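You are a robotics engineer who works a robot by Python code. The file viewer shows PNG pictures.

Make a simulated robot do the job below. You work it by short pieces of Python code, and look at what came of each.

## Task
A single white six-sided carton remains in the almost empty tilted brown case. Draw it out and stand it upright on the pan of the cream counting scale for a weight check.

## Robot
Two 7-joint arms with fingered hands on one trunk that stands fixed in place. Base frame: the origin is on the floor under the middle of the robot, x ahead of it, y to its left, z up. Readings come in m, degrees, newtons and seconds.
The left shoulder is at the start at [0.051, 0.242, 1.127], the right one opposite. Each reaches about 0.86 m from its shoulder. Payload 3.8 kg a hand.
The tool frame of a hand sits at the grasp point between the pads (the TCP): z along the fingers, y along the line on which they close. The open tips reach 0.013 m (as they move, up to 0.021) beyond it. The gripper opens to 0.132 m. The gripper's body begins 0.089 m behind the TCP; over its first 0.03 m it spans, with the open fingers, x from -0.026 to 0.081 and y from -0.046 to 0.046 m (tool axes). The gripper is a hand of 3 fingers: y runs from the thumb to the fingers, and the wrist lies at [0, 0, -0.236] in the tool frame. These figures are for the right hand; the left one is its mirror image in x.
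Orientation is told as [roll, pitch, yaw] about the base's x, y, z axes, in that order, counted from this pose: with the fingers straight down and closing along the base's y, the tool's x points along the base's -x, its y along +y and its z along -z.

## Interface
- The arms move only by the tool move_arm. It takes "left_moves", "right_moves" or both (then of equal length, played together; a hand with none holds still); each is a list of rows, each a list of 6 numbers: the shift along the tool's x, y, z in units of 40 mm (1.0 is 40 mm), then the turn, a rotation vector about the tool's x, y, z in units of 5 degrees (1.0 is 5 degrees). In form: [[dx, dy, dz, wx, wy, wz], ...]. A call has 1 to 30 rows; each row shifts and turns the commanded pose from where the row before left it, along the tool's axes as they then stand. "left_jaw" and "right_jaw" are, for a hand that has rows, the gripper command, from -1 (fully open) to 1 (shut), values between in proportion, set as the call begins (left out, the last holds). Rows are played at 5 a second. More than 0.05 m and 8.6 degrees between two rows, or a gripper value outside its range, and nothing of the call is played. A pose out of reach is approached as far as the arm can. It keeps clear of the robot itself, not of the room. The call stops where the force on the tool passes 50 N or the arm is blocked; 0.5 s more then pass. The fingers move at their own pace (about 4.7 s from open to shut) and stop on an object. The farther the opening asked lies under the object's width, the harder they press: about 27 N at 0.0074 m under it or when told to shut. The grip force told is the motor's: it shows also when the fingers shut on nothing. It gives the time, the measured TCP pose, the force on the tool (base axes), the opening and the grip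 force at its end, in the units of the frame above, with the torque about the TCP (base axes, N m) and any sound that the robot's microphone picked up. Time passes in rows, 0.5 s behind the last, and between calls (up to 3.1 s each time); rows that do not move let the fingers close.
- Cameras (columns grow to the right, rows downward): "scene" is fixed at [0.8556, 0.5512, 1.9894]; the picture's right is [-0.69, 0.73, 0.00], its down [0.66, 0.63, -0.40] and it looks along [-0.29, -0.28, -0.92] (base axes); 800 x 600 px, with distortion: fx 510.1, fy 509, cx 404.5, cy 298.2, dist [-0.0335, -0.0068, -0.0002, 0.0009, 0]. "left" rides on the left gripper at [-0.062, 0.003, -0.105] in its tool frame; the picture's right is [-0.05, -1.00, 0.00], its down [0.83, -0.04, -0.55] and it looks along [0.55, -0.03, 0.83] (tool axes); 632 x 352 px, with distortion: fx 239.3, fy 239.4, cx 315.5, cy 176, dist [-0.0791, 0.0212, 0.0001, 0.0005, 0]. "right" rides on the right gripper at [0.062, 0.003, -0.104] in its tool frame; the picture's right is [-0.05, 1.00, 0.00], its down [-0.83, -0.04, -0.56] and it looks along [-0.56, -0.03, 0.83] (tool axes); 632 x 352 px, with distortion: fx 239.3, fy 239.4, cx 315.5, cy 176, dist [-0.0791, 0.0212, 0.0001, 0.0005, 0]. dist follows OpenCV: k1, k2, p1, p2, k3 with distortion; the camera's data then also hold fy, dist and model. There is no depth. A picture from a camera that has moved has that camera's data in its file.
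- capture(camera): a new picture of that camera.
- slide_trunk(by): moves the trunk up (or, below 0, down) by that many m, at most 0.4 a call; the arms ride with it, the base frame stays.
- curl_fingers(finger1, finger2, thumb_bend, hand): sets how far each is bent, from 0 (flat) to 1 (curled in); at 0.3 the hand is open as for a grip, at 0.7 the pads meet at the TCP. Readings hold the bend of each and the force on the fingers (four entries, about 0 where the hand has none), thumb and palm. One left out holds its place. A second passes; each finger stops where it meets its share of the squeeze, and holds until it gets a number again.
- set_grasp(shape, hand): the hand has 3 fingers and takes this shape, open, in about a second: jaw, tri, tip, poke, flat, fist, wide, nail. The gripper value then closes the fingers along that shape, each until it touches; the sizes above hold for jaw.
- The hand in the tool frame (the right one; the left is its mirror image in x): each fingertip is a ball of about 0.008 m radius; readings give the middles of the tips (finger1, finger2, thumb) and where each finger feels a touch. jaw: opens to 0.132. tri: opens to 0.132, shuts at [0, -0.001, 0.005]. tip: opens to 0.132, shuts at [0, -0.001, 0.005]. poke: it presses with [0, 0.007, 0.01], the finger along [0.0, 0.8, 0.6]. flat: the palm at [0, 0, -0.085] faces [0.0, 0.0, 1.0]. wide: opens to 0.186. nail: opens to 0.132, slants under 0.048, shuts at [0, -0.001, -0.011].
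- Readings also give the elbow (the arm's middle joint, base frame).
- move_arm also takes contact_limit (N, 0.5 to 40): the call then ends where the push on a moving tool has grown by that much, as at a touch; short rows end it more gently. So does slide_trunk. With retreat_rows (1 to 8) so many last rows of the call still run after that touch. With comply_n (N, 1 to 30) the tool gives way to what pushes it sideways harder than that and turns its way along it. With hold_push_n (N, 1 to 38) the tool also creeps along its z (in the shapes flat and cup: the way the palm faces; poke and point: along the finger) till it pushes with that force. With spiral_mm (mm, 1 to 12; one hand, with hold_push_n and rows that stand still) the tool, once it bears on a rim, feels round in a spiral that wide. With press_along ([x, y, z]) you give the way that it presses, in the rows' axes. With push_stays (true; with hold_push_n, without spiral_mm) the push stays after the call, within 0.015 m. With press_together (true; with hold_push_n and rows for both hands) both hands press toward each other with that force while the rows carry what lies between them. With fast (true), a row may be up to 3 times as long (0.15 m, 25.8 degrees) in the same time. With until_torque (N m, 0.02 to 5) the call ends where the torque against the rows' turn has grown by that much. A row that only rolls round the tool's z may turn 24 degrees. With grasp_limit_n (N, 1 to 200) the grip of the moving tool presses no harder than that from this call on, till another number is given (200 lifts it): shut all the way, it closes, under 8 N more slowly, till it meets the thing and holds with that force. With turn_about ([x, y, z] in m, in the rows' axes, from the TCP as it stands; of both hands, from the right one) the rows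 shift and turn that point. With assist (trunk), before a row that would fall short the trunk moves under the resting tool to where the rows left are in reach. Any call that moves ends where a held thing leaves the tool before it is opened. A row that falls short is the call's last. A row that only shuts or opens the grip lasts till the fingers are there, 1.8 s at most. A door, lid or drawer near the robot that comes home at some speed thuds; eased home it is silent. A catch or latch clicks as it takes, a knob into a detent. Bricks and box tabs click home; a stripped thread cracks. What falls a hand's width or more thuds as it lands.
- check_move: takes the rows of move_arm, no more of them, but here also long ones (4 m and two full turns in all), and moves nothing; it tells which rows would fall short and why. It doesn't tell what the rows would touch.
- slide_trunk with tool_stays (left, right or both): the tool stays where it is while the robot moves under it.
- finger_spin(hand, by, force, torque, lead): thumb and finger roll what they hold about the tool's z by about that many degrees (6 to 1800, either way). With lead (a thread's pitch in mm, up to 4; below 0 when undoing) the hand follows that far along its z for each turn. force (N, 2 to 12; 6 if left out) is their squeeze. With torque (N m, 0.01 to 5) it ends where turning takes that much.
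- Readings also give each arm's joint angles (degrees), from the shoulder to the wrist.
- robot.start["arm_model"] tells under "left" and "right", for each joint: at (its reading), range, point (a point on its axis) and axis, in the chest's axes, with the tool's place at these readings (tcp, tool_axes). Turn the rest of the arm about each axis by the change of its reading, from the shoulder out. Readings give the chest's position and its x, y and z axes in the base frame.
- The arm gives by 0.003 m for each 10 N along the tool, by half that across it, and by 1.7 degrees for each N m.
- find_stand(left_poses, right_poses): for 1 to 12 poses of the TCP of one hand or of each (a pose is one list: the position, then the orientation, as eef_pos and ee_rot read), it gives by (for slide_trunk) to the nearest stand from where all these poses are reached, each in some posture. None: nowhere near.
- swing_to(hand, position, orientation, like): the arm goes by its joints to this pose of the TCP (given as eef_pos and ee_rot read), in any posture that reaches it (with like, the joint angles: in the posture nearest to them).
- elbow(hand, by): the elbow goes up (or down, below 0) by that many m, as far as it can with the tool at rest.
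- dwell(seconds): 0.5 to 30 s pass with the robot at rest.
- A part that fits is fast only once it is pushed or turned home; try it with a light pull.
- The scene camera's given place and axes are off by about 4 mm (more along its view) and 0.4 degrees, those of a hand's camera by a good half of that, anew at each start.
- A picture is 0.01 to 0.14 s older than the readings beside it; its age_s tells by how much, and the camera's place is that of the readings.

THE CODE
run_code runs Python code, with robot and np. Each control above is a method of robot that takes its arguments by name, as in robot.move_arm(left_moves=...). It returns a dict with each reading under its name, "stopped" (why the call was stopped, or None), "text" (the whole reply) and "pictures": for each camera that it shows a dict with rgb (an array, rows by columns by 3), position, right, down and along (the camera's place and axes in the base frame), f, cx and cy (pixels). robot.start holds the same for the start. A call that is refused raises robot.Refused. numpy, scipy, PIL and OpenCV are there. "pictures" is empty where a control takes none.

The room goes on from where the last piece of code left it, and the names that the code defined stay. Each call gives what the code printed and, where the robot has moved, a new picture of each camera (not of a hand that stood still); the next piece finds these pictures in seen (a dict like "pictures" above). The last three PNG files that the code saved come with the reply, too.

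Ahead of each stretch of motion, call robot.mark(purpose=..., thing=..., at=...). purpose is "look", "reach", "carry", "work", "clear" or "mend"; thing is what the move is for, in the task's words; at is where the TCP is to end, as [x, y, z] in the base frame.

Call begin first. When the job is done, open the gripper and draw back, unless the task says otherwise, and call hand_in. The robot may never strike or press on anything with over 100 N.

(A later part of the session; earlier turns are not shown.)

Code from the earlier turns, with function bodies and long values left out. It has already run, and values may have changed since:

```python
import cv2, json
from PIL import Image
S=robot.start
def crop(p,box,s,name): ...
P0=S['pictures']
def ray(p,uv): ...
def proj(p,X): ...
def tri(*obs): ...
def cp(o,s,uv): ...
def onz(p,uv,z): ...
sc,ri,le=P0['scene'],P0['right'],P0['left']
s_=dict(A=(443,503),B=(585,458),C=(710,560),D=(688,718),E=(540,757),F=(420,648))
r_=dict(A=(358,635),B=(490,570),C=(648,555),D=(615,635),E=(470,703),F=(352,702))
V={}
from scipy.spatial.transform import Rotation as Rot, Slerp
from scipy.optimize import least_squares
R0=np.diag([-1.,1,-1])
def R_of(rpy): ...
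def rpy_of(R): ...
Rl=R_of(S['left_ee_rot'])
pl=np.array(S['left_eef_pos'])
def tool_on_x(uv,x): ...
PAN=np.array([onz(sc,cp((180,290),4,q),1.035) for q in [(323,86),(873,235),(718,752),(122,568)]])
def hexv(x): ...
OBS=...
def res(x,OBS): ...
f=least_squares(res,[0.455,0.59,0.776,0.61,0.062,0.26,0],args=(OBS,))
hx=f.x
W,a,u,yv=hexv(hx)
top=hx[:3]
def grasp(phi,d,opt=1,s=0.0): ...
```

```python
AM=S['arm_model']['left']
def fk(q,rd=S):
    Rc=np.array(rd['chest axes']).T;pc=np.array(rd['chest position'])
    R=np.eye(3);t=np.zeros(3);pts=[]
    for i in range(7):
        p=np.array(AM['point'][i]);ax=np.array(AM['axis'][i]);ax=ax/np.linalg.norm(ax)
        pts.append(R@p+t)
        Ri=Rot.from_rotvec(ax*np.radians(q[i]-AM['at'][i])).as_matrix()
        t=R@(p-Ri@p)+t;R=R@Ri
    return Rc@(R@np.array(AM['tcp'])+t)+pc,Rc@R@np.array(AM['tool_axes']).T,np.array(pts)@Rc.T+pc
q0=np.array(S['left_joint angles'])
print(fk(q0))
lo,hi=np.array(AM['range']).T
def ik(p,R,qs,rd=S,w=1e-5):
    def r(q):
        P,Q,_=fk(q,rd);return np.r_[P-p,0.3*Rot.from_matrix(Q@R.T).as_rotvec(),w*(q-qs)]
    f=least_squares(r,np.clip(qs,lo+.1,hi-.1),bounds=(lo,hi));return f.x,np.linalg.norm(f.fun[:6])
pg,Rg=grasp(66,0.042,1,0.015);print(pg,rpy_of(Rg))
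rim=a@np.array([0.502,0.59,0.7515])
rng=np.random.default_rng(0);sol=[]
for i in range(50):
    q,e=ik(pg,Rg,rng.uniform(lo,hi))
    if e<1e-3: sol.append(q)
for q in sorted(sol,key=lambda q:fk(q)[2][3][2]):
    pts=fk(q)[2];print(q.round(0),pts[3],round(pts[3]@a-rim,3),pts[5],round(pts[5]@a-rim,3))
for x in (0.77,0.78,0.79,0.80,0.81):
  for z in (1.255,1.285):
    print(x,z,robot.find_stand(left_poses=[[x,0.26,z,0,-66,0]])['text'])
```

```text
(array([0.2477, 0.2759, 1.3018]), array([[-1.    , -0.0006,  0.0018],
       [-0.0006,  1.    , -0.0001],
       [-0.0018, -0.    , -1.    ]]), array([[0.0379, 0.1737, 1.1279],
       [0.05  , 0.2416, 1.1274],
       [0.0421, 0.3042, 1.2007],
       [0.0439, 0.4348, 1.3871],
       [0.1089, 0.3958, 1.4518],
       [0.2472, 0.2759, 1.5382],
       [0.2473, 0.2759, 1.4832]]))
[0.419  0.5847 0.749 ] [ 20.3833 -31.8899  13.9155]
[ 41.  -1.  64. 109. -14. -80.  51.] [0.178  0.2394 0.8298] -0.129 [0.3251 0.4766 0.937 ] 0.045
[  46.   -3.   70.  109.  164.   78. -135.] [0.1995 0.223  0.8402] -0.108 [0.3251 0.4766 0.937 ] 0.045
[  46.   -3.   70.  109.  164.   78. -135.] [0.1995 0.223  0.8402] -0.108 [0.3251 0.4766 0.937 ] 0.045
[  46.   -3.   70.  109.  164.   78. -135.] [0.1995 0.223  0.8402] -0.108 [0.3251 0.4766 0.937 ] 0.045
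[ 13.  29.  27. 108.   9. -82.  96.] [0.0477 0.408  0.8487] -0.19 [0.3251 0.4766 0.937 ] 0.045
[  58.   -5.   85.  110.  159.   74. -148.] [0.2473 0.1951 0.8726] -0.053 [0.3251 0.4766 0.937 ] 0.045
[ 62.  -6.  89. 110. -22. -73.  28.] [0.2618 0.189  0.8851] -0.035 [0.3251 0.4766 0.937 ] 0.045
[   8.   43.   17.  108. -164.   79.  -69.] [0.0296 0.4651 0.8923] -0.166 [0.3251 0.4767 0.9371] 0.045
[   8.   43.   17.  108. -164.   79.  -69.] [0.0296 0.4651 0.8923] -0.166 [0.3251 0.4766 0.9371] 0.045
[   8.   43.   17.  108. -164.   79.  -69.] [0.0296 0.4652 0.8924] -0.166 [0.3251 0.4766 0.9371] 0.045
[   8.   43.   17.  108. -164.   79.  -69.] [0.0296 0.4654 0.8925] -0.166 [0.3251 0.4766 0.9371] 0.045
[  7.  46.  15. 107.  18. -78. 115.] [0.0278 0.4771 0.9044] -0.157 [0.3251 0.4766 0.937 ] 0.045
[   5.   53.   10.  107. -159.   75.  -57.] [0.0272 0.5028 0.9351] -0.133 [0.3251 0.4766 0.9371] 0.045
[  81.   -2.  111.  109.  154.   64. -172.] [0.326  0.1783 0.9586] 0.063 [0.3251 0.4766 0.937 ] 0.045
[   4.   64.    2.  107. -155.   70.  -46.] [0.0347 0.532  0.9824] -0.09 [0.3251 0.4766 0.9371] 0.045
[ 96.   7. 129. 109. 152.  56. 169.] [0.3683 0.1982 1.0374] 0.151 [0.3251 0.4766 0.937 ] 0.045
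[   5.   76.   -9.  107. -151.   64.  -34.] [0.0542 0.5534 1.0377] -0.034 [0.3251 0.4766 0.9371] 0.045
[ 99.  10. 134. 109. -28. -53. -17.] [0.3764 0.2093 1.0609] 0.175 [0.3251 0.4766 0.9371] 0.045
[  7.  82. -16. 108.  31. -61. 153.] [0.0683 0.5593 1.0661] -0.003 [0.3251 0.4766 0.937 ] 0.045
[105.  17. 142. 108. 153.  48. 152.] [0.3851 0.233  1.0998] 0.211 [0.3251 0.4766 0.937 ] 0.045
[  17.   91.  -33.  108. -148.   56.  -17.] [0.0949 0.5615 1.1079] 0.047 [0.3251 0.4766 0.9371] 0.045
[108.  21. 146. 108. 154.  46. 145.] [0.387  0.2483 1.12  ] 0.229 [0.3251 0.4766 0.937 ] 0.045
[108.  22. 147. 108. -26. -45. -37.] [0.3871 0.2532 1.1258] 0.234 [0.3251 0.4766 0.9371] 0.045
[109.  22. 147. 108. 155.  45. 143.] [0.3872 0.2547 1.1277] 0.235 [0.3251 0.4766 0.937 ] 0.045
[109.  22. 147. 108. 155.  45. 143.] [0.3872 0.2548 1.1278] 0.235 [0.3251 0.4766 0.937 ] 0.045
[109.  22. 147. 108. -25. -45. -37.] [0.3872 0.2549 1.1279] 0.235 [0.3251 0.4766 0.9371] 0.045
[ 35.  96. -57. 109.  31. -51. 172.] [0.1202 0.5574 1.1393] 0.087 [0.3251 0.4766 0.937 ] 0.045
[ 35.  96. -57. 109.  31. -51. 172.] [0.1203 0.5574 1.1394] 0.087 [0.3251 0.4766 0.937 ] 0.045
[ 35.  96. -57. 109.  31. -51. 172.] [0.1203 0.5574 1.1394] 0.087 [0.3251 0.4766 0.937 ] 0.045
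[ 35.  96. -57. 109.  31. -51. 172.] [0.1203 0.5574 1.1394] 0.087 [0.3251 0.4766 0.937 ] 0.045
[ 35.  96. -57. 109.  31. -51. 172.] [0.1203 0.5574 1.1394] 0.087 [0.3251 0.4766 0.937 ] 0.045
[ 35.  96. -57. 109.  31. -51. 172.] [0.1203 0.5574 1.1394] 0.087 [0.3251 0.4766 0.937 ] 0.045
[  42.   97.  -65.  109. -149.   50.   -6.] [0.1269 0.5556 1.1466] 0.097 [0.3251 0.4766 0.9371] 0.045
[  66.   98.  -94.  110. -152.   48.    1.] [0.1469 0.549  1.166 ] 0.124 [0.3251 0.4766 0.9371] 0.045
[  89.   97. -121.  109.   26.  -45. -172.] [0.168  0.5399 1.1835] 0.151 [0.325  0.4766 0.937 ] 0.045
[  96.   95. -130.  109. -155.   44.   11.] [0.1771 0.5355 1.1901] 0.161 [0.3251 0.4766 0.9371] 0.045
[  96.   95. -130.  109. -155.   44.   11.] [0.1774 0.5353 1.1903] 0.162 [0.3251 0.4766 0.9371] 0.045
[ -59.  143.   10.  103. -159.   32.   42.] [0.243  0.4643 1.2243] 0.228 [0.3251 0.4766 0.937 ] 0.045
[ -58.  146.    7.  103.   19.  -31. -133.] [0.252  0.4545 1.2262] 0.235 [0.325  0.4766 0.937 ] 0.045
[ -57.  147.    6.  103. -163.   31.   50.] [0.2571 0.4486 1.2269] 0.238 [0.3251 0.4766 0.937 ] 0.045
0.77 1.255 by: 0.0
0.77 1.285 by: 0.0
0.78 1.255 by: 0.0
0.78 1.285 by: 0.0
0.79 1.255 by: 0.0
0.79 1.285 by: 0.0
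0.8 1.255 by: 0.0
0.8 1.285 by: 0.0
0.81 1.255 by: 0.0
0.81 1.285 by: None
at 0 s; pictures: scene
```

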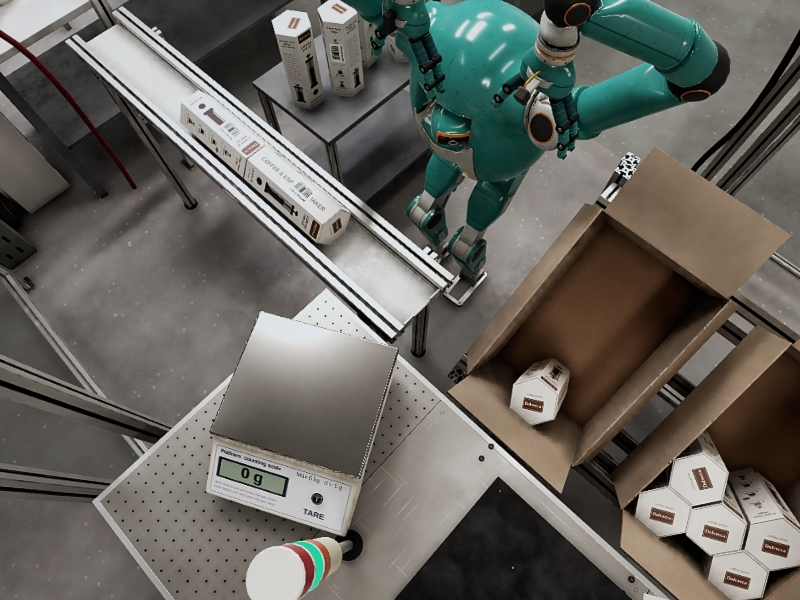

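```python
print('side flap',tri((sc,cp((420,120),3,(497,250))),(le,(268,161))))
t1=0.866025*u-0.5*yv
def rows_from(p,R,poses):
    out=[]
    for P,Q in poses:
        out.append(list(R.T@(P-p)/0.04)+list(np.degrees(Rot.from_matrix(R.T@Q).as_rotvec())/5));p,R=P,Q
    return [[float(v) for v in r] for r in out]
def line(p,R,P,Q,n,ease=True):
    sl=Slerp([0,1],Rot.from_matrix([R,Q]));s=np.arange(1,n+1)/n
    if ease: s=0.5*s+0.5*(3*s*s-2*s**3)
    return [(p+(P-p)*k,sl(min(k,1)).as_matrix()) for k in s]
ppre=pg+0.10*a+0.03*t1
path=line(pl,Rl,ppre,Rg,18)+line(ppre,Rg,pg,Rg,5)
r=robot.check_move(left_moves=rows_from(pl,Rl,path));print(r)
def sim(path,q,rd=S,every=2):
    for i,(P,Q) in enumerate(path):
        q,e=ik(P,Q,q,rd,w=1e-4);pts=fk(q,rd)[2]
        if i%every==0 or i==len(path)-1: print(i,q.round(0),round(e,4),pts[3],round(pts[3]@a-rim,3))
    return q
qg=sim(path,q0)
```

```text
side flap (array([0.0238, 0.3767, 0.9264]), [0.0043, 0.0043])
{'stopped': None, 'text': 'every row is in reach\nleft fingertips at the last pose, as now bent (base frame): [[0.402, 0.654, 0.774], [0.382, 0.649, 0.762], [0.452, 0.522, 0.725]]', 'every row is in reach': '', 'left fingertips at the last pose, as now bent (base frame)': [[0.402, 0.654, 0.774], [0.382, 0.649, 0.762], [0.452, 0.522, 0.725]], 'pictures': {}}
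0 [ 35. 140.  29. 100. -29. 113. -49.] 0.0 [0.0464 0.4453 1.379 ] 0.236
2 [ 38. 133.  26. 107. -37. 110. -46.] 0.0 [0.053  0.4731 1.3538] 0.22
4 [ 41. 123.  21. 116. -49. 108. -42.] 0.0001 [0.0695 0.5081 1.3105] 0.195
6 [ 40. 105.  22. 123. -67. 115. -36.] 0.0001 [0.1085 0.5441 1.2275] 0.151
8 [ 25.  94.  30. 127. -86. 115. -39.] 0.0001 [0.1101 0.5578 1.16  ] 0.098
10 [  16.   86.   28.  128. -104.  109.  -44.] 0.0 [0.0948 0.5617 1.1105] 0.049
12 [  10.   81.   21.  125. -120.   99.  -46.] 0.0 [0.0793 0.5608 1.0813] 0.016
14 [  10.   78.   13.  119. -131.   90.  -46.] 0.0 [0.0741 0.5571 1.0578] -0.006
16 [  11.   74.    7.  114. -140.   84.  -46.] 0.0 [0.0756 0.5514 1.0358] -0.023
18 [  10.   72.    4.  111. -145.   79.  -46.] 0.0 [0.0703 0.5473 1.0214] -0.038
20 [   6.   69.    2.  109. -150.   74.  -45.] 0.0 [0.0506 0.5419 1.0043] -0.063
22 [   4.   66.    0.  107. -154.   69.  -44.] 0.0 [0.0369 0.536  0.9905] -0.082
at 0 s; pictures: scene
```

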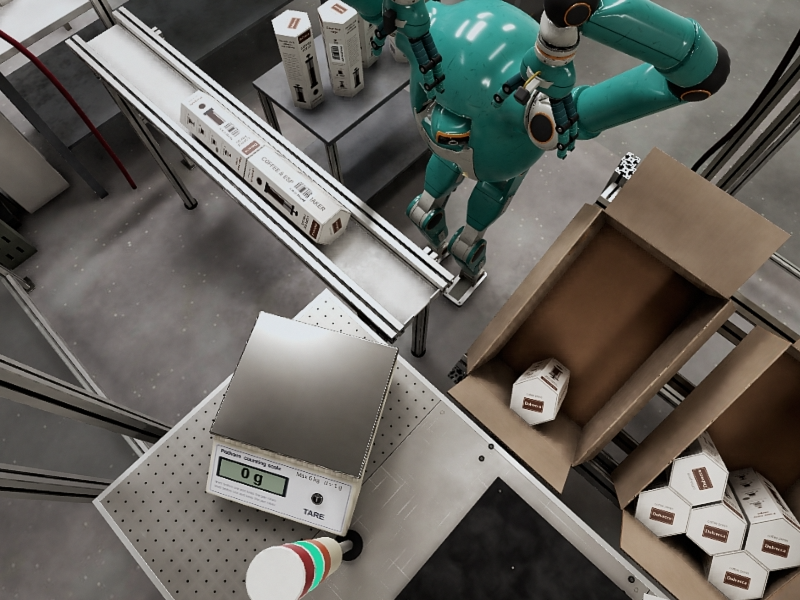

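```python
def ikj(p,R,qs,j,val,rd=S):
    def r(q):
        P,Q,_=fk(q,rd);return np.r_[P-p,0.3*Rot.from_matrix(Q@R.T).as_rotvec(),1e-3*(q[j]-val),1e-6*(q-qs)]
    f=least_squares(r,np.clip(qs,lo+.1,hi-.1),bounds=(lo,hi));return f.x,np.linalg.norm(f.fun[:6])
# case point cloud: rim, walls, flaps
c0=np.array([0.501,0,0.751]);c1=np.array([0.100,0,1.042]);c2=np.array([-0.02,0,1.15])
cl=[]
for s in np.linspace(0,1,50):
    for y in (0.436,0.75):
        for d in np.linspace(0,0.26,10): cl.append(c0+(c1-c0)*s+[0,y,0]-d*a)
    y=0.436+0.314*s
    for d in np.linspace(0,0.26,20): cl+= [c0+[0,y,0]-d*a,c1+[0,y,0]-d*a]
    for k in np.linspace(0,1,12): cl+=[c1+(c2-c1)*k+[0,y,0], c0-0.16*k*u+[0,y,0]]
cl=np.array(cl)
from scipy.spatial import cKDTree
T=cKDTree(cl)
def clear(q,rd=S):
    P,Q,pts=fk(q,rd);o=[]
    for A,B in [(pts[1],pts[3]),(pts[3],pts[5]),(pts[5],P-0.09*Q[:,2])]:
        o.append(T.query(np.linspace(A,B,20))[0].min())
    return np.round(o,3)
for seed,js in [([35,96,-57,109,-149,51,-8],[(2,v) for v in (-20,-40,-60,-80,-100,-120,-140)]),([-40,130,30,103,-150,40,20],[(1,v) for v in (100,110,120,130,140)])]:
  for j,v in js:
    q,e=ikj(ppre,Rg,np.array(seed,float),j,v)
    q2=q.copy()
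    for P,Q in line(ppre,Rg,pg,Rg,6): q2,e2=ik(P,Q,q2,w=1e-4)
    print(q.round(0),round(e,4),fk(q)[2][3],clear(q),'->',q2.round(0),fk(q2)[2][3],clear(q2))
```

```text
[  19.   96.  -20.  112. -134.   65.  -27.] 0.0 [0.1033 0.5603 1.1429] [0.057 0.077 0.127] -> [  12.   87.  -25.  108. -149.   58.  -21.] [0.0834 0.5616 1.0913] [0.025 0.026 0.062]
[  34.  101.  -40.  112. -133.   60.  -21.] 0.0 [0.1163 0.5551 1.1734] [0.077 0.109 0.127] -> [  25.   94.  -45.  109. -148.   53.  -12.] [0.1088 0.5598 1.1261] [0.052 0.062 0.062]
[  51.  103.  -60.  113. -133.   57.  -19.] 0.0 [0.124  0.5513 1.1883] [0.088 0.125 0.127] -> [  42.   97.  -65.  109. -149.   50.   -6.] [0.1266 0.5557 1.1463] [0.07  0.062 0.062]
[  69.  104.  -80.  114. -134.   56.  -17.] 0.0 [0.1296 0.5482 1.1983] [0.097 0.136 0.127] -> [  59.   98.  -85.  110. -151.   48.   -1.] [0.141  0.5511 1.1606] [0.085 0.062 0.062]
[  88.  104. -100.  114. -135.   54.  -15.] 0.0 [0.1349 0.5451 1.2071] [0.106 0.146 0.127] -> [  76.   98. -105.  109. -152.   47.    3.] [0.1549 0.5458 1.173 ] [0.098 0.062 0.062]
[ 106.  103. -120.  113. -135.   53.  -13.] 0.0 [0.1411 0.5413 1.2166] [0.115 0.15  0.127] -> [  91.   96. -124.  109. -154.   45.    9.] [0.1706 0.5387 1.1855] [0.112 0.062 0.062]
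[ 123.  101. -140.  112. -136.   50.  -10.] 0.0 [0.1504 0.5352 1.2297] [0.126 0.15  0.127] -> [ 104.   93. -140.  108. -156.   42.   15.] [0.1892 0.5291 1.1982] [0.126 0.062 0.062]
[ -66.  117.   52.  107. -131.   50.  -14.] 0.0045 [0.1348 0.5338 1.2204] [0.103 0.15  0.128] -> [ -66.  133.   26.  102. -152.   37.   23.] [0.2039 0.5005 1.2094] [0.128 0.062 0.062]
[ -66.  118.   52.  106. -131.   50.  -13.] 0.002 [0.138  0.5326 1.2203] [0.104 0.15  0.127] -> [ -66.  133.   26.  102. -152.   37.   23.] [0.2039 0.5005 1.2094] [0.128 0.062 0.062]
[ -55.  120.   39.  107. -130.   48.  -11.] 0.0 [0.147  0.5268 1.229 ] [0.11  0.15  0.127] -> [ -66.  133.   26.  102. -152.   37.   23.] [0.2039 0.5005 1.2094] [0.128 0.062 0.062]
[ -36.  130.   12.  108. -129.   39.    0.] 0.0 [0.1785 0.4968 1.2655] [0.136 0.15  0.127] -> [ -65.  134.   24.  102. -153.   36.   25.] [0.2076 0.4975 1.2113] [0.131 0.062 0.062]
[ -33.  140.    1.  108. -132.   31.   12.] 0.0 [0.209  0.4614 1.2892] [0.156 0.15  0.127] -> [ -62.  137.   19.  102. -155.   35.   30.] [0.2203 0.4865 1.217 ] [0.138 0.062 0.062]
at 0 s; pictures: none, as the robot has not moved
```

```python
qpre,e=ikj(ppre,Rg,np.array([88,104,-100,114,-135,54,-15.]),2,-100)
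for s in np.linspace(0,1,11):
    q=q0+(qpre-q0)*s;P,Q,pts=fk(q);print(round(s,1),P,rpy_of(Q).round(0),pts[3],clear(q),T.query(P)[0].round(3))
Rp=R_of([0,-66,0]);pp=np.array([0.79,0.26,1.26])
path=line(ppre,Rg,pg,Rg,4)+line(pg,Rg,pg+0.1*a,Rg,4)+line(pg+0.1*a,Rg,np.array([0.5,0.55,1.1]),R_of([0,-66,25]),8)+line(np.array([0.5,0.55,1.1]),R_of([0,-66,25]),np.array([0.58,0.45,1.3]),R_of([0,-66,15]),6)+line(np.array([0.58,0.45,1.3]),R_of([0,-66,15]),pp,Rp,8)
sim(path,qpre)
# signal tower
print([onz(sc,(348,545),0.893)], [onz(sc,(276,573),z) for z in (1.2,1.3,1.4)])
```

```text
Traceback (most recent call last):
  File "code8", line 4, in <module>
    q=q0+(qpre-q0)*s;P,Q,pts=fk(q);print(round(s,1),P,rpy_of(Q).round(0),pts[3],clear(q),T.query(P)[0].round(3))
                                                                                         ^^^^^^^^^^^^^^^^^^^
AttributeError: 'float' object has no attribute 'round'
at 0 s; pictures: none, as the robot has not moved
```

```python
for s in np.linspace(0,1,11):
    q=q0+(qpre-q0)*s;P,Q,pts=fk(q);print(round(s,1),P,rpy_of(Q).round(0),pts[3],clear(q),round(T.query(P)[0],3))
Rp=R_of([0,-66,0]);pp=np.array([0.79,0.26,1.26])
path=line(ppre,Rg,pg,Rg,4)+line(pg,Rg,pg+0.1*a,Rg,4)+line(pg+0.1*a,Rg,np.array([0.5,0.55,1.1]),R_of([0,-66,25]),8)+line(np.array([0.5,0.55,1.1]),R_of([0,-66,25]),np.array([0.58,0.45,1.3]),R_of([0,-66,15]),6)+line(np.array([0.58,0.45,1.3]),R_of([0,-66,15]),pp,Rp,8)
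sim(path,qpre)
print([onz(sc,(348,545),0.893)], [onz(sc,(276,573),z) for z in (1.2,1.3,1.4)])
```

```text
0.0 [0.2477 0.2759 1.3018] [-0. -0.  0.] [0.0439 0.4348 1.3871] [0.158 0.246 0.393] 0.333
0.1 [0.2952 0.3351 1.2748] [-1. -5. 14.] [0.0402 0.4565 1.3695] [0.147 0.228 0.379] 0.319
0.2 [0.3334 0.3986 1.2394] [ -1. -10.  26.] [0.0398 0.4767 1.35  ] [0.136 0.209 0.362] 0.299
0.3 [0.3622 0.4599 1.1958] [  0. -13.  35.] [0.0425 0.4949 1.3293] [0.125 0.19  0.34 ] 0.28
0.4 [0.3836 0.5138 1.1461] [  2. -17.  41.] [0.0485 0.5107 1.308 ] [0.116 0.172 0.315] 0.263
0.5 [0.4    0.5567 1.0929] [  4. -21.  44.] [0.0575 0.5237 1.2868] [0.11  0.157 0.29 ] 0.249
0.6 [0.414  0.5865 1.0389] [  8. -24.  44.] [0.0692 0.5338 1.2665] [0.105 0.147 0.264] 0.236
0.7 [0.4272 0.6024 0.9862] [ 11. -28.  40.] [0.0833 0.5408 1.2478] [0.102 0.142 0.235] 0.208
0.8 [0.4399 0.6042 0.936 ] [ 15. -30.  33.] [0.0993 0.545  1.2313] [0.102 0.14  0.203] 0.185
0.9 [0.4508 0.5927 0.8889] [ 18. -32.  24.] [0.1167 0.5463 1.2176] [0.103 0.142 0.167] 0.147
1.0 [0.4572 0.5697 0.845 ] [ 20. -32.  14.] [0.1349 0.5451 1.2071] [0.106 0.146 0.127] 0.104
0 [  85.  103. -101.  113. -138.   52.  -11.] 0.0 [0.1379 0.5455 1.2021] 0.148
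2 [  78.  100. -104.  111. -149.   48.   -0.] 0.0001 [0.1501 0.5459 1.1819] 0.139
4 [  78.   99. -104.  109. -148.   47.   -1.] 0.0 [0.1535 0.5453 1.1793] 0.139
6 [  84.  100. -102.  108. -137.   50.  -13.] 0.0001 [0.1527 0.5433 1.1932] 0.15
8 [  88.  103.  -99.  110. -135.   51.  -15.] 0.0 [0.1395 0.5444 1.2054] 0.152
10 [  91.  112.  -96.  117. -139.   50.  -12.] 0.0 [0.097  0.5467 1.2265] 0.143
12 [  95.  120.  -92.  123. -141.   48.  -10.] 0.0 [0.0542 0.5442 1.2403] 0.129
14 [  99.  125.  -88.  126. -142.   47.   -9.] 0.0 [0.027  0.5408 1.2442] 0.116
16 [ 102.  125.  -83.  126. -136.   48.  -14.] 0.0001 [0.0279 0.5409 1.2443] 0.117
18 [ 109.  117.  -73.  119. -121.   57.  -28.] 0.0001 [0.0666 0.543  1.2447] 0.14
20 [ 116.  107.  -67.  109. -114.   67.  -38.] 0.0001 [0.1231 0.5348 1.2528] 0.18
22 [ 119.  100.  -66.  103. -113.   69.  -41.] 0.0 [0.1599 0.5229 1.2591] 0.207
24 [ 118.   90.  -67.   97. -117.   66.  -40.] 0.0 [0.2127 0.4991 1.2604] 0.239
26 [ 118.   77.  -68.   85. -119.   62.  -42.] 0.0 [0.2705 0.4584 1.2579] 0.271
28 [ 118.   66.  -69.   72. -119.   57.  -47.] 0.0 [0.3143 0.411  1.2532] 0.293
29 [ 118.   62.  -70.   67. -118.   55.  -50.] 0.0 [0.3272 0.3925 1.2513] 0.3
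[array([0.9648, 0.5026, 0.893 ])] [array([1.0282, 0.4699, 1.2   ]), array([1.0063, 0.4802, 1.3   ]), array([0.9845, 0.4905, 1.4   ])]
at 0 s; pictures: none, as the robot has not moved
```

```python
robot.mark(purpose="reach",thing="white six-sided carton",at=[float(v) for v in pg])
r=robot.swing_to(hand="left",position=[float(v) for v in ppre],orientation=[float(v) for v in rpy_of(Rg)],like=[float(v) for v in qpre])
print(r['text']);print(clear(np.array(r['left_joint angles']),r))
```

```text
time_s: 4.2
left_eef_pos: [0.4577, 0.5701, 0.8445]
left_ee_rot: [20.4, -31.7, 13.9]
left_force: [0.6, -0.9, -0.6]
left_moment: [-0.02, 0.0, -0.01]
left_grip_width: 0.1318
left_grasp_force: 0.0
left_shape: jaw
left_bend: [0.3, 0.3, 0.3]
left_finger forces: [0.0, 0.1, 0.0, 0.1, 0.0, 0.0]
left_fingertips: [[-0.0119, 0.0745, 0.0046], [0.0117, 0.0734, 0.0048], [0.0003, -0.0752, 0.0044]]
left_joint angles: [80.9, 104.5, -92.6, 113.8, -134.0, 55.0, -15.7]
left_elbow: [0.1348, 0.5474, 1.202]
right_eef_pos: [0.303, 0.0287, 1.3017]
right_ee_rot: [0.0, 0.0, -0.1]
right_force: [0.3, 0.4, -0.5]
right_moment: [-0.01, 0.0, 0.02]
right_grip_width: 0.1317
right_grasp_force: 0.0
right_shape: jaw
right_bend: [0.3, 0.3, 0.3]
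right_finger forces: [0.1, 0.0, 0.0, 0.0, 0.0, 0.0]
right_fingertips: [[0.0127, 0.0732, 0.0053], [-0.0121, 0.0746, 0.0055], [0.0005, -0.075, 0.0046]]
right_joint angles: [152.5, 38.0, -64.5, 78.0, 134.2, -114.6, 0.2]
right_elbow: [0.2805, -0.2341, 1.394]
trunk travel left (down, up): [-0.43, 0.051]
chest position: [0.0192, -0.0003, 1.1341]
chest axes: [[0.9447, 0.0, -0.3279], [0.0, 1.0, 0.0001], [0.3279, -0.0001, 0.9447]]
[0.103 0.142 0.127]
at 4 s; pictures: scene, left
```

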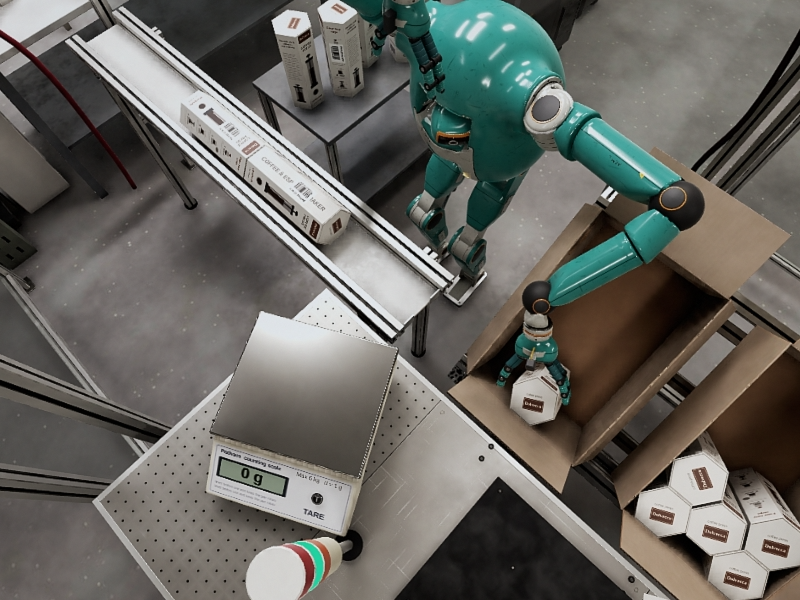

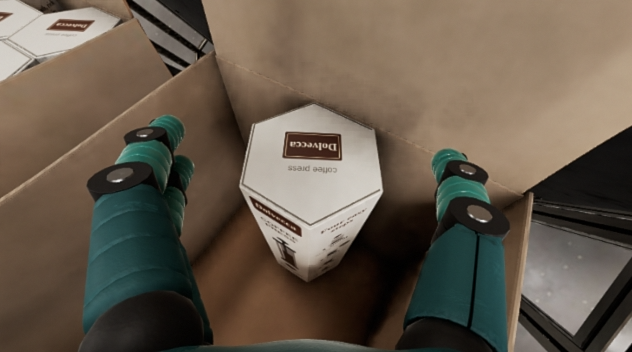

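```python
L1=seen['left'];r1=r
def overlay(p,pts,box,s,name):
    im=np.array(Image.fromarray(p['rgb']).crop(box).resize(((box[2]-box[0])*s,(box[3]-box[1])*s),Image.BICUBIC))
    for k,X in pts.items():
        uv=proj(p,X)[0];c=(int((uv[0]+.5-box[0])*s),int((uv[1]+.5-box[1])*s))
        cv2.circle(im,c,3,(255,0,0),-1);cv2.putText(im,k,(c[0]+5,c[1]-5),0,0.6,(0,0,255),1)
    Image.fromarray(im).save(name)
overlay(L1,W,(220,90,400,290),5,'a.png')
```

```text
at 4 s; pictures: a.png
```

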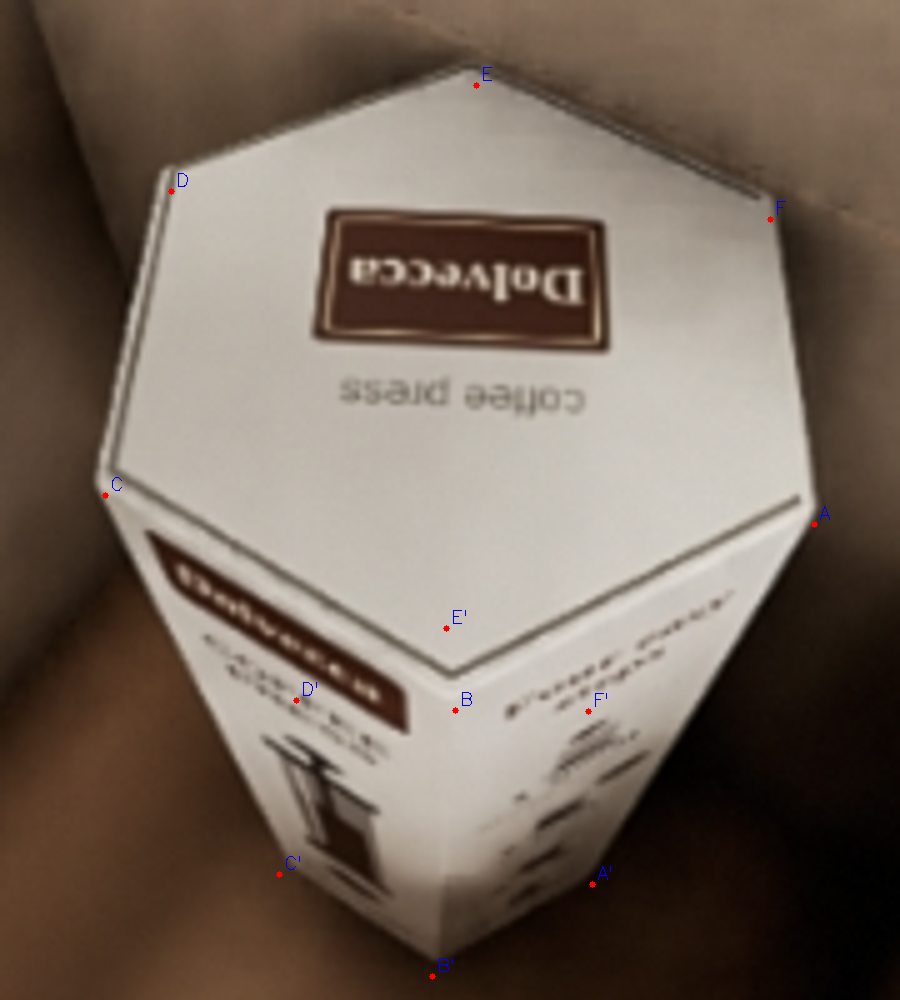

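```python
l_={'A':(818,508),'B':(452,694),'C':(96,482),'D':(162,170),'E':(470,60),'F':(773,198),"A'":(596,873),"B'":(438,962),"C'":(285,862)}
OBS2=OBS+[(L1,k,cp((220,90),5,v)) for k,v in l_.items()]
f=least_squares(res,hx,args=(OBS2,));hx=f.x
print(hx,np.degrees(hx[[3,6]]),f.fun.round(1))
W,a,u,yv=hexv(hx);top=hx[:3];t1=0.866025*u-0.5*yv
pg,Rg=grasp(66,0.045,1,0.014);print(pg,rpy_of(Rg))
def cur(r): return np.array(r['left_eef_pos']),R_of(r['left_ee_rot'])
p,R=cur(r1)
path=line(p,R,pg,Rg,8)
q=sim(path,np.array(r1['left_joint angles']),r1);print(clear(q,r1))
print(robot.check_move(left_moves=rows_from(p,R,path))['text'])
print({k:Rg.T@(W[k]-pg) for k in 'ABCDEF'})
```

```text
[0.4565 0.5936 0.7765 0.6197 0.062  0.2718 0.0013] [35.5074  0.0733] [-1.3  1.3 -0.7  1.2 -0.6  1.8 -1.1  0.7 -1.2  1.  -1.2  1.6 -0.8  0.6 -0.7  1.5 -0.8  0.9  1.1  1.1  3.3 -0.7  1.4  0.4  1.1 -0.2  0.5 -0.   0.3
  0.8  0.3 -0.3  0.3  0.4 -0.3  0.3 -0.1  0.9  0.2  0.1  0.5  0.8  0.8  1.  -0.2  0.3 -0.2  0.4 -0.3  0.8 -0.1  0.6]
[0.4205 0.5865 0.7469] [ 20.1692 -32.6208  14.0458]
0 [  80.  104.  -93.  113. -135.   54.  -14.] 0.0 [0.1345 0.5464 1.2013] 0.153
2 [  77.  103.  -95.  113. -140.   51.  -10.] 0.0 [0.1381 0.5471 1.1936] 0.149
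4 [  73.  101.  -96.  111. -146.   49.   -4.] 0.0 [0.1435 0.5477 1.1824] 0.143
6 [  70.   99.  -98.  110. -152.   47.    1.] 0.0 [0.1485 0.5479 1.1709] 0.137
7 [  69.   98.  -98.  109. -153.   47.    3.] 0.0 [0.1501 0.5479 1.1668] 0.134
[0.092 0.061 0.061]
every row is in reach
left fingertips at the last pose, as now bent (base frame): [[0.402, 0.655, 0.771], [0.382, 0.65, 0.758], [0.453, 0.523, 0.722]]
{'A': array([-0.0342, -0.0537, -0.0338]), 'B': array([-0.0216,  0.    , -0.0622]), 'C': array([-0.0342,  0.0537, -0.0338]), 'D': array([-0.0594,  0.0537,  0.0228]), 'E': array([-0.072 , -0.    ,  0.0511]), 'F': array([-0.0594, -0.0537,  0.0228])}
at 4 s; pictures: scene
```

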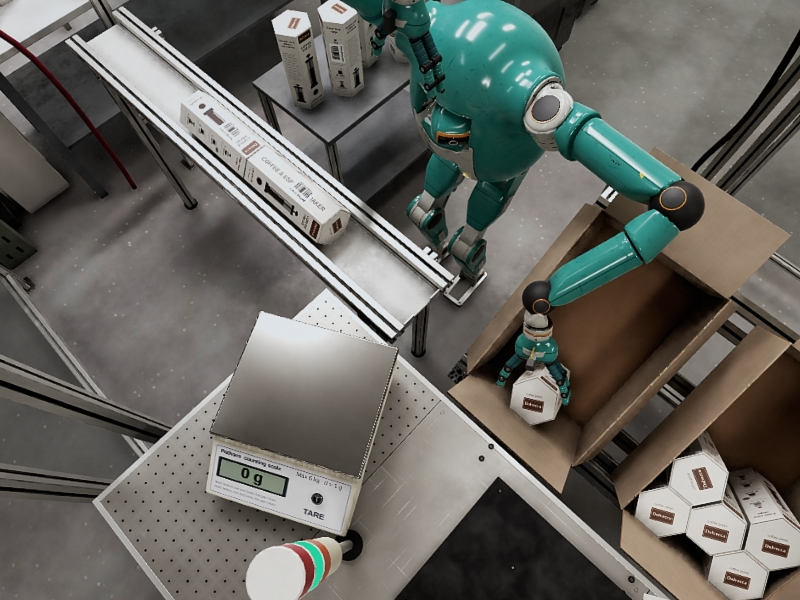

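```python
def show(r):
    for k in ['stopped','time_s','left_eef_pos','left_ee_rot','left_force','left_moment','left_grip_width','left_grasp_force','left_finger forces','left_joint angles','left_elbow','chest position']: print(k,r.get(k))
    print('clear',clear(np.array(r['left_joint angles']),r))
robot.mark(purpose="reach",thing="white six-sided carton",at=[float(v) for v in pg])
pm=pg+0.035*a+0.018*t1
r=robot.move_arm(left_moves=rows_from(p,R,line(p,R,pm,Rg,5)));show(r)
c=clear(np.array(r['left_joint angles']),r)
if r['stopped'] is None and c[0]>0.088 and np.linalg.norm(r['left_force'])<3:
    p,R=cur(r)
    r=robot.move_arm(left_moves=rows_from(p,R,line(p,R,pg,Rg,5,False)),contact_limit=6);show(r)
```

```text
stopped None
time_s 5.6
left_eef_pos [0.4258, 0.578, 0.7855]
left_ee_rot [19.8, -32.7, 14.3]
left_force [0.6, -0.6, 0.0]
left_moment [0.01, 0.0, -0.04]
left_grip_width 0.1318
left_grasp_force 0.2
left_finger forces [0.0, 0.0, 0.0, 0.0, 0.0, 0.1]
left_joint angles [72.0, 102.5, -95.5, 113.9, -147.5, 49.2, -2.5]
left_elbow [0.1364, 0.5467, 1.1854]
chest position [0.0191, -0.0002, 1.1341]
clear [0.096 0.085 0.081]
stopped None
time_s 7.7
left_eef_pos [0.4231, 0.5843, 0.7458]
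left_ee_rot [20.2, -32.9, 13.9]
left_force [0.1, 0.7, 0.3]
left_moment [0.02, 0.01, -0.02]
left_grip_width 0.1318
left_grasp_force 0.0
left_finger forces [0.0, 0.0, 0.1, 0.0, 0.0, 0.1]
left_joint angles [70.8, 97.6, -100.1, 109.1, -153.8, 46.8, 4.1]
left_elbow [0.1521, 0.5449, 1.1678]
chest position [0.0188, -0.0002, 1.1346]
clear [0.094 0.06  0.06 ]
at 8 s; pictures: scene, left
```

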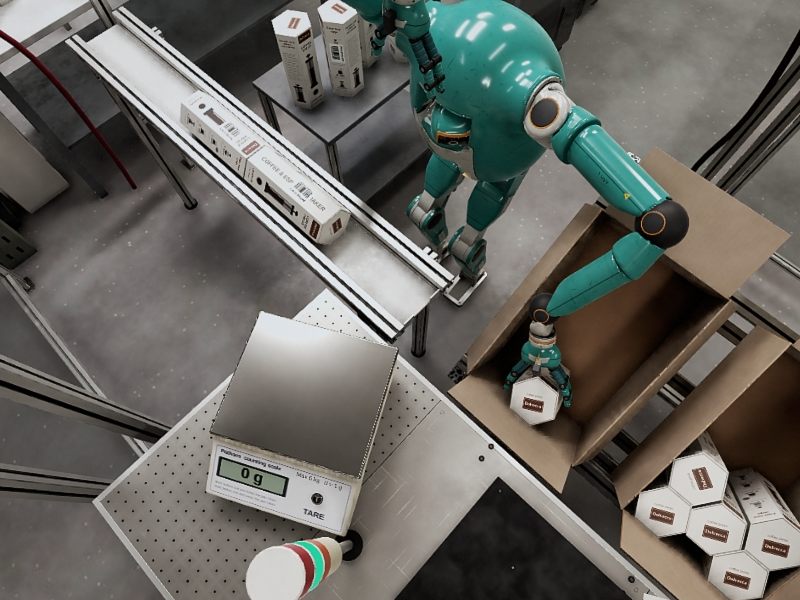

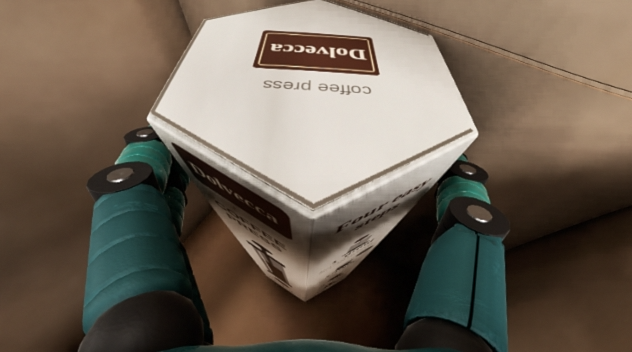

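```python
L2=seen['left'];r2=r
overlay(L2,W,(130,0,500,320),3,'a.png')
p,R=cur(r2)
print({k:R.T@(W[k]-p) for k in 'ABCDEF'})
```

```text
{'A': array([-0.0334, -0.0504, -0.0345]), 'B': array([-0.0209,  0.0033, -0.063 ]), 'C': array([-0.0333,  0.057 , -0.0346]), 'D': array([-0.0582,  0.057 ,  0.0221]), 'E': array([-0.0707,  0.0034,  0.0506]), 'F': array([-0.0583, -0.0504,  0.0222])}
at 8 s; pictures: a.png
```

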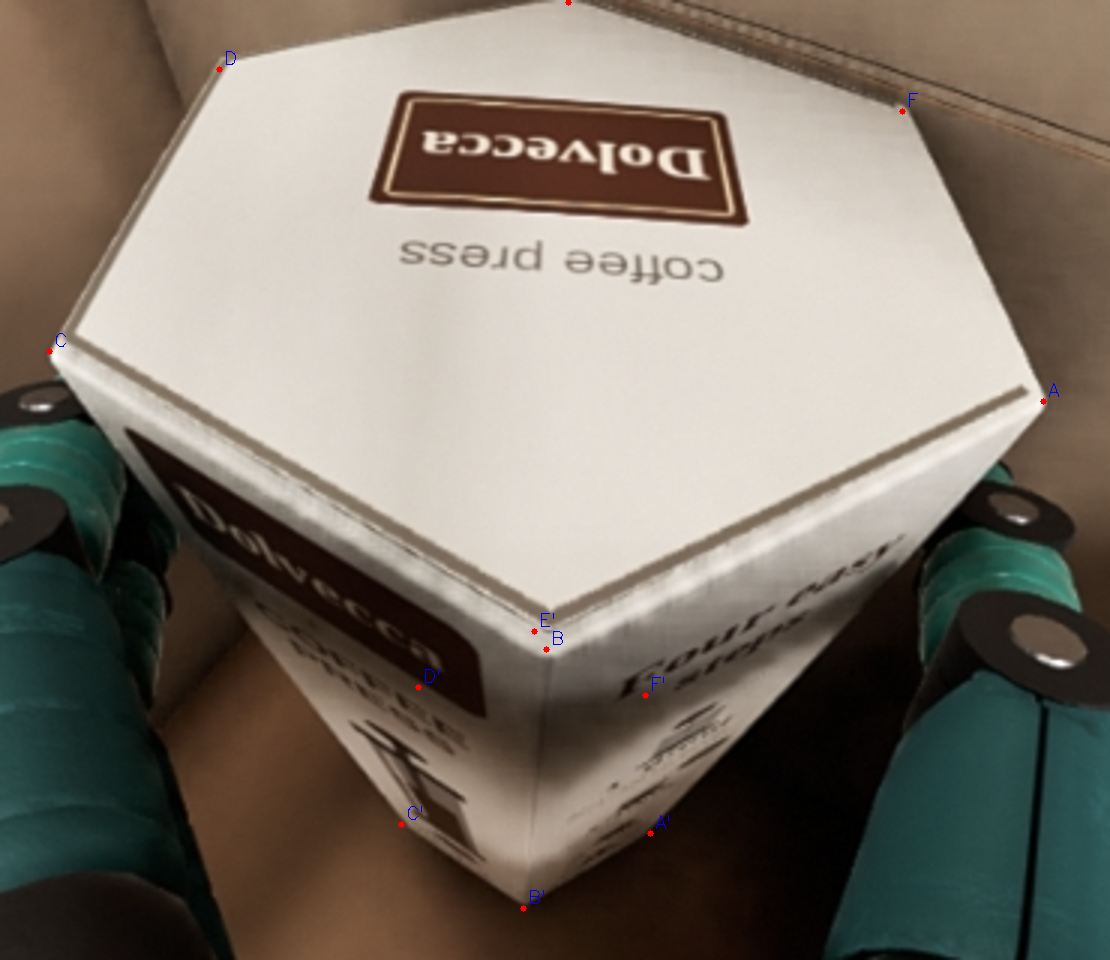

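```python
robot.mark(purpose="reach",thing="white six-sided carton",at=[float(v) for v in pg])
r=robot.move_arm(left_moves=[[0,0.075,-0.04,0,0,0]]+[[0]*6]*6,left_jaw=1);print(r['text']);r3=r
```

```text
time_s: 9.6
left_eef_pos: [0.421, 0.5882, 0.7487]
left_ee_rot: [20.3, -32.8, 13.9]
left_force: [1.6, -0.7, 0.3]
left_mean force: [0.42, -0.23, -0.13]
left_moment: [0.04, 0.0, 0.03]
left_grip_width: 0.1017
left_grasp_force: 26.7
left_shape: jaw
left_bend: [0.41, 0.41, 0.38]
left_finger forces: [7.0, 6.9, 0.1, 0.0, 15.3, 0.0]
left_fingertips: [[-0.0121, 0.0554, 0.0051], [0.0124, 0.0561, 0.0051], [-0.0011, -0.063, 0.0048]]
left_touch: [[-0.013, 0.0507, 0.0051], [0.0114, 0.0495, 0.0044], [0.0003, -0.0556, -0.0199]]
left_joint angles: [70.8, 98.1, -100.0, 109.2, -153.6, 46.6, 3.6]
left_elbow: [0.15, 0.5467, 1.1717]
right_eef_pos: [0.3031, 0.0287, 1.3016]
right_ee_rot: [0.0, 0.0, -0.1]
right_force: [0.8, 0.4, 0.3]
right_mean force: [0.02, -0.04, -0.08]
right_moment: [0.0, -0.01, -0.03]
right_grip_width: 0.1317
right_grasp_force: 0.1
right_shape: jaw
right_bend: [0.3, 0.3, 0.3]
right_finger forces: [0.1, 0.1, 0.0, 0.1, 0.1, 0.0]
right_fingertips: [[0.0127, 0.0732, 0.0053], [-0.0121, 0.0746, 0.0055], [0.0005, -0.075, 0.0046]]
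right_joint angles: [152.4, 38.0, -64.6, 78.1, 134.1, -114.5, 0.2]
right_elbow: [0.2805, -0.2341, 1.394]
left joints allow a turn about the tool's z of: [190.0, -170.0]
trunk travel left (down, up): [-0.43, 0.051]
chest position: [0.019, -0.0002, 1.1346]
chest axes: [[0.9451, 0.0, -0.3267], [0.0, 1.0, 0.0], [0.3267, 0.0, 0.9451]]
at 10 s; pictures: scene, left
```

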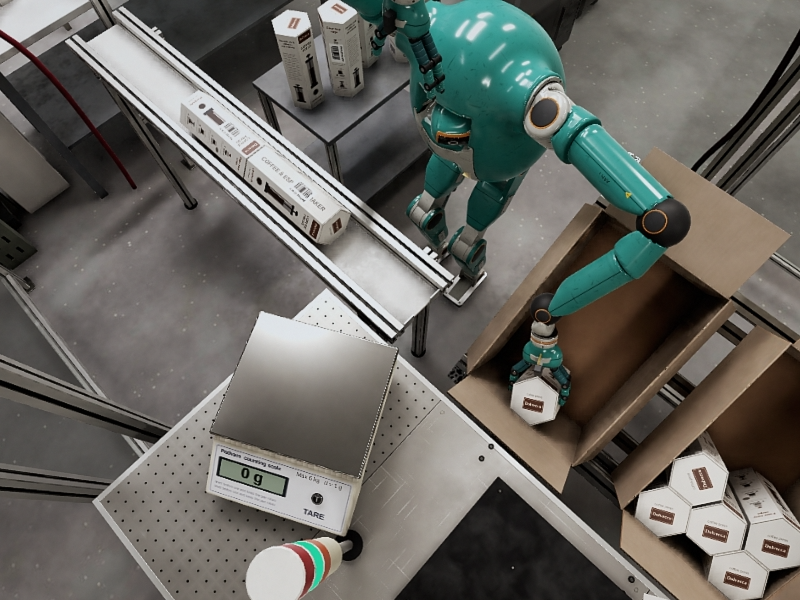

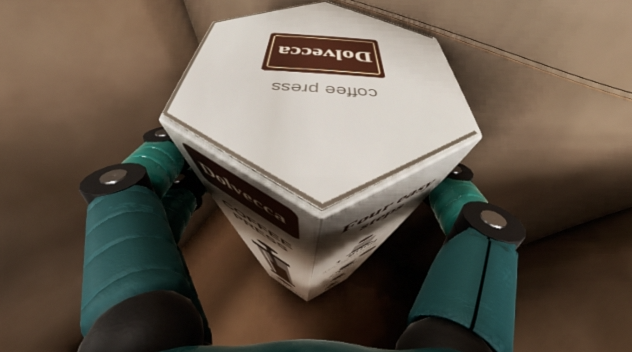

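```python
print('low flap',tri((sc,cp((420,120),3,(426,1118))),(ri,cp((440,0),6,(830,1005)))))
L3=seen['left']
pc0,Rc0=cur(r3)
Wt={k:Rc0.T@(v-pc0) for k,v in W.items()}
foot=(W["E'"]+W["F'"])/2;th=hx[3]
def draw(sg):
    k=np.clip((sg-0.015)/0.215,0,1)
    Q=Rot.from_rotvec(-yv*th*k).as_matrix()
    return foot+sg*a+min(sg/0.03,1)*0.004*u+Q@(pc0-foot),Q@Rc0
q=np.array(r3['left_joint angles'])
for sg in np.linspace(0,0.23,9):
    P,Q=draw(sg);q,e=ik(P,Q,q,r3,1e-4);print(round(sg,3),P,rpy_of(Q).round(1),q.round(0),fk(q,r3)[2][3],clear(q,r3))
path=[draw(s) for s in (0.004,0.012,0.022,0.034,0.046,0.056,0.062)]
robot.mark(purpose="carry",thing="white six-sided carton",at=[float(v) for v in draw(0.23)[0]])
r=robot.move_arm(left_moves=rows_from(pc0,Rc0,path));cmd=path[-1];show(r);print(r['left_touch'],cmd[0])
```

```text
low flap (array([0.5993, 0.747 , 0.8766]), [0.0039, 0.0039])
0.0 [0.421  0.5882 0.7487] [ 20.3 -32.8  13.9] [  71.   98. -100.  109. -154.   46.    4.] [0.1509 0.5475 1.1692] [0.094 0.063 0.063]
0.029 [0.4256 0.5882 0.7773] [ 19.6 -35.   14.3] [  72.  102.  -99.  112. -153.   47.    3.] [0.1372 0.549  1.1847] [0.095 0.077 0.077]
0.058 [0.4231 0.5882 0.8058] [ 18.1 -39.6  15.2] [  72.  106.  -98.  117. -159.   47.    8.] [0.117  0.5503 1.2011] [0.095 0.082 0.082]
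0.086 [0.4204 0.5882 0.8326] [ 16.4 -44.2  16.3] [  71.  111.  -96.  121. -164.   46.   13.] [0.098  0.5497 1.2156] [0.093 0.085 0.085]
0.115 [0.4174 0.5882 0.8577] [ 14.4 -48.7  17.8] [  49.  114.  -73.  123. -164.   46.   17.] [0.0869 0.5451 1.2345] [0.094 0.096 0.096]
0.144 [0.4144 0.5882 0.8813] [ 12.  -53.2  19.7] [ 134.  130. -147.  124. -164.   47.   -5.] [0.0032 0.5502 1.1735] [0.033 0.033 0.1  ]
0.173 [0.4114 0.5882 0.9032] [  9.  -57.6  22.1] [ 142.  142. -147.  126. -164.   47.  -17.] [-0.0418  0.5371  1.1239] [0.006 0.003 0.096]
0.201 [0.4087 0.5882 0.9235] [  5.2 -62.   25.4] [ 145.  147. -145.  128. -164.   46.  -20.] [-0.0552  0.5294  1.1047] [0.021 0.005 0.099]
0.23 [0.4062 0.5882 0.9422] [  0.2 -66.2  29.9] [ 140.  147. -140.  129. -164.   44.  -16.] [-0.0631  0.5282  1.1163] [0.018 0.006 0.107]
stopped None
time_s 11.5
left_eef_pos [0.4236, 0.5879, 0.81]
left_ee_rot [18.3, -40.4, 15.0]
left_force [-0.9, -0.6, -3.6]
left_moment [-0.05, -0.04, 0.03]
left_grip_width 0.099
left_grasp_force 27.1
left_finger forces [14.2, 14.3, 0.0, 0.0, 29.3, 0.0]
left_joint angles [70.9, 107.0, -96.8, 117.7, -159.8, 47.0, 8.9]
left_elbow [0.1176, 0.5512, 1.2048]
chest position [0.019, 0.0001, 1.1346]
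clear [0.094 0.08  0.08 ]
[[-0.0119, 0.0509, 0.0048], [0.0108, 0.0511, 0.005], [0.0002, -0.0545, 0.0041]] [0.4227 0.5882 0.8101]
at 11 s; pictures: scene, left
```

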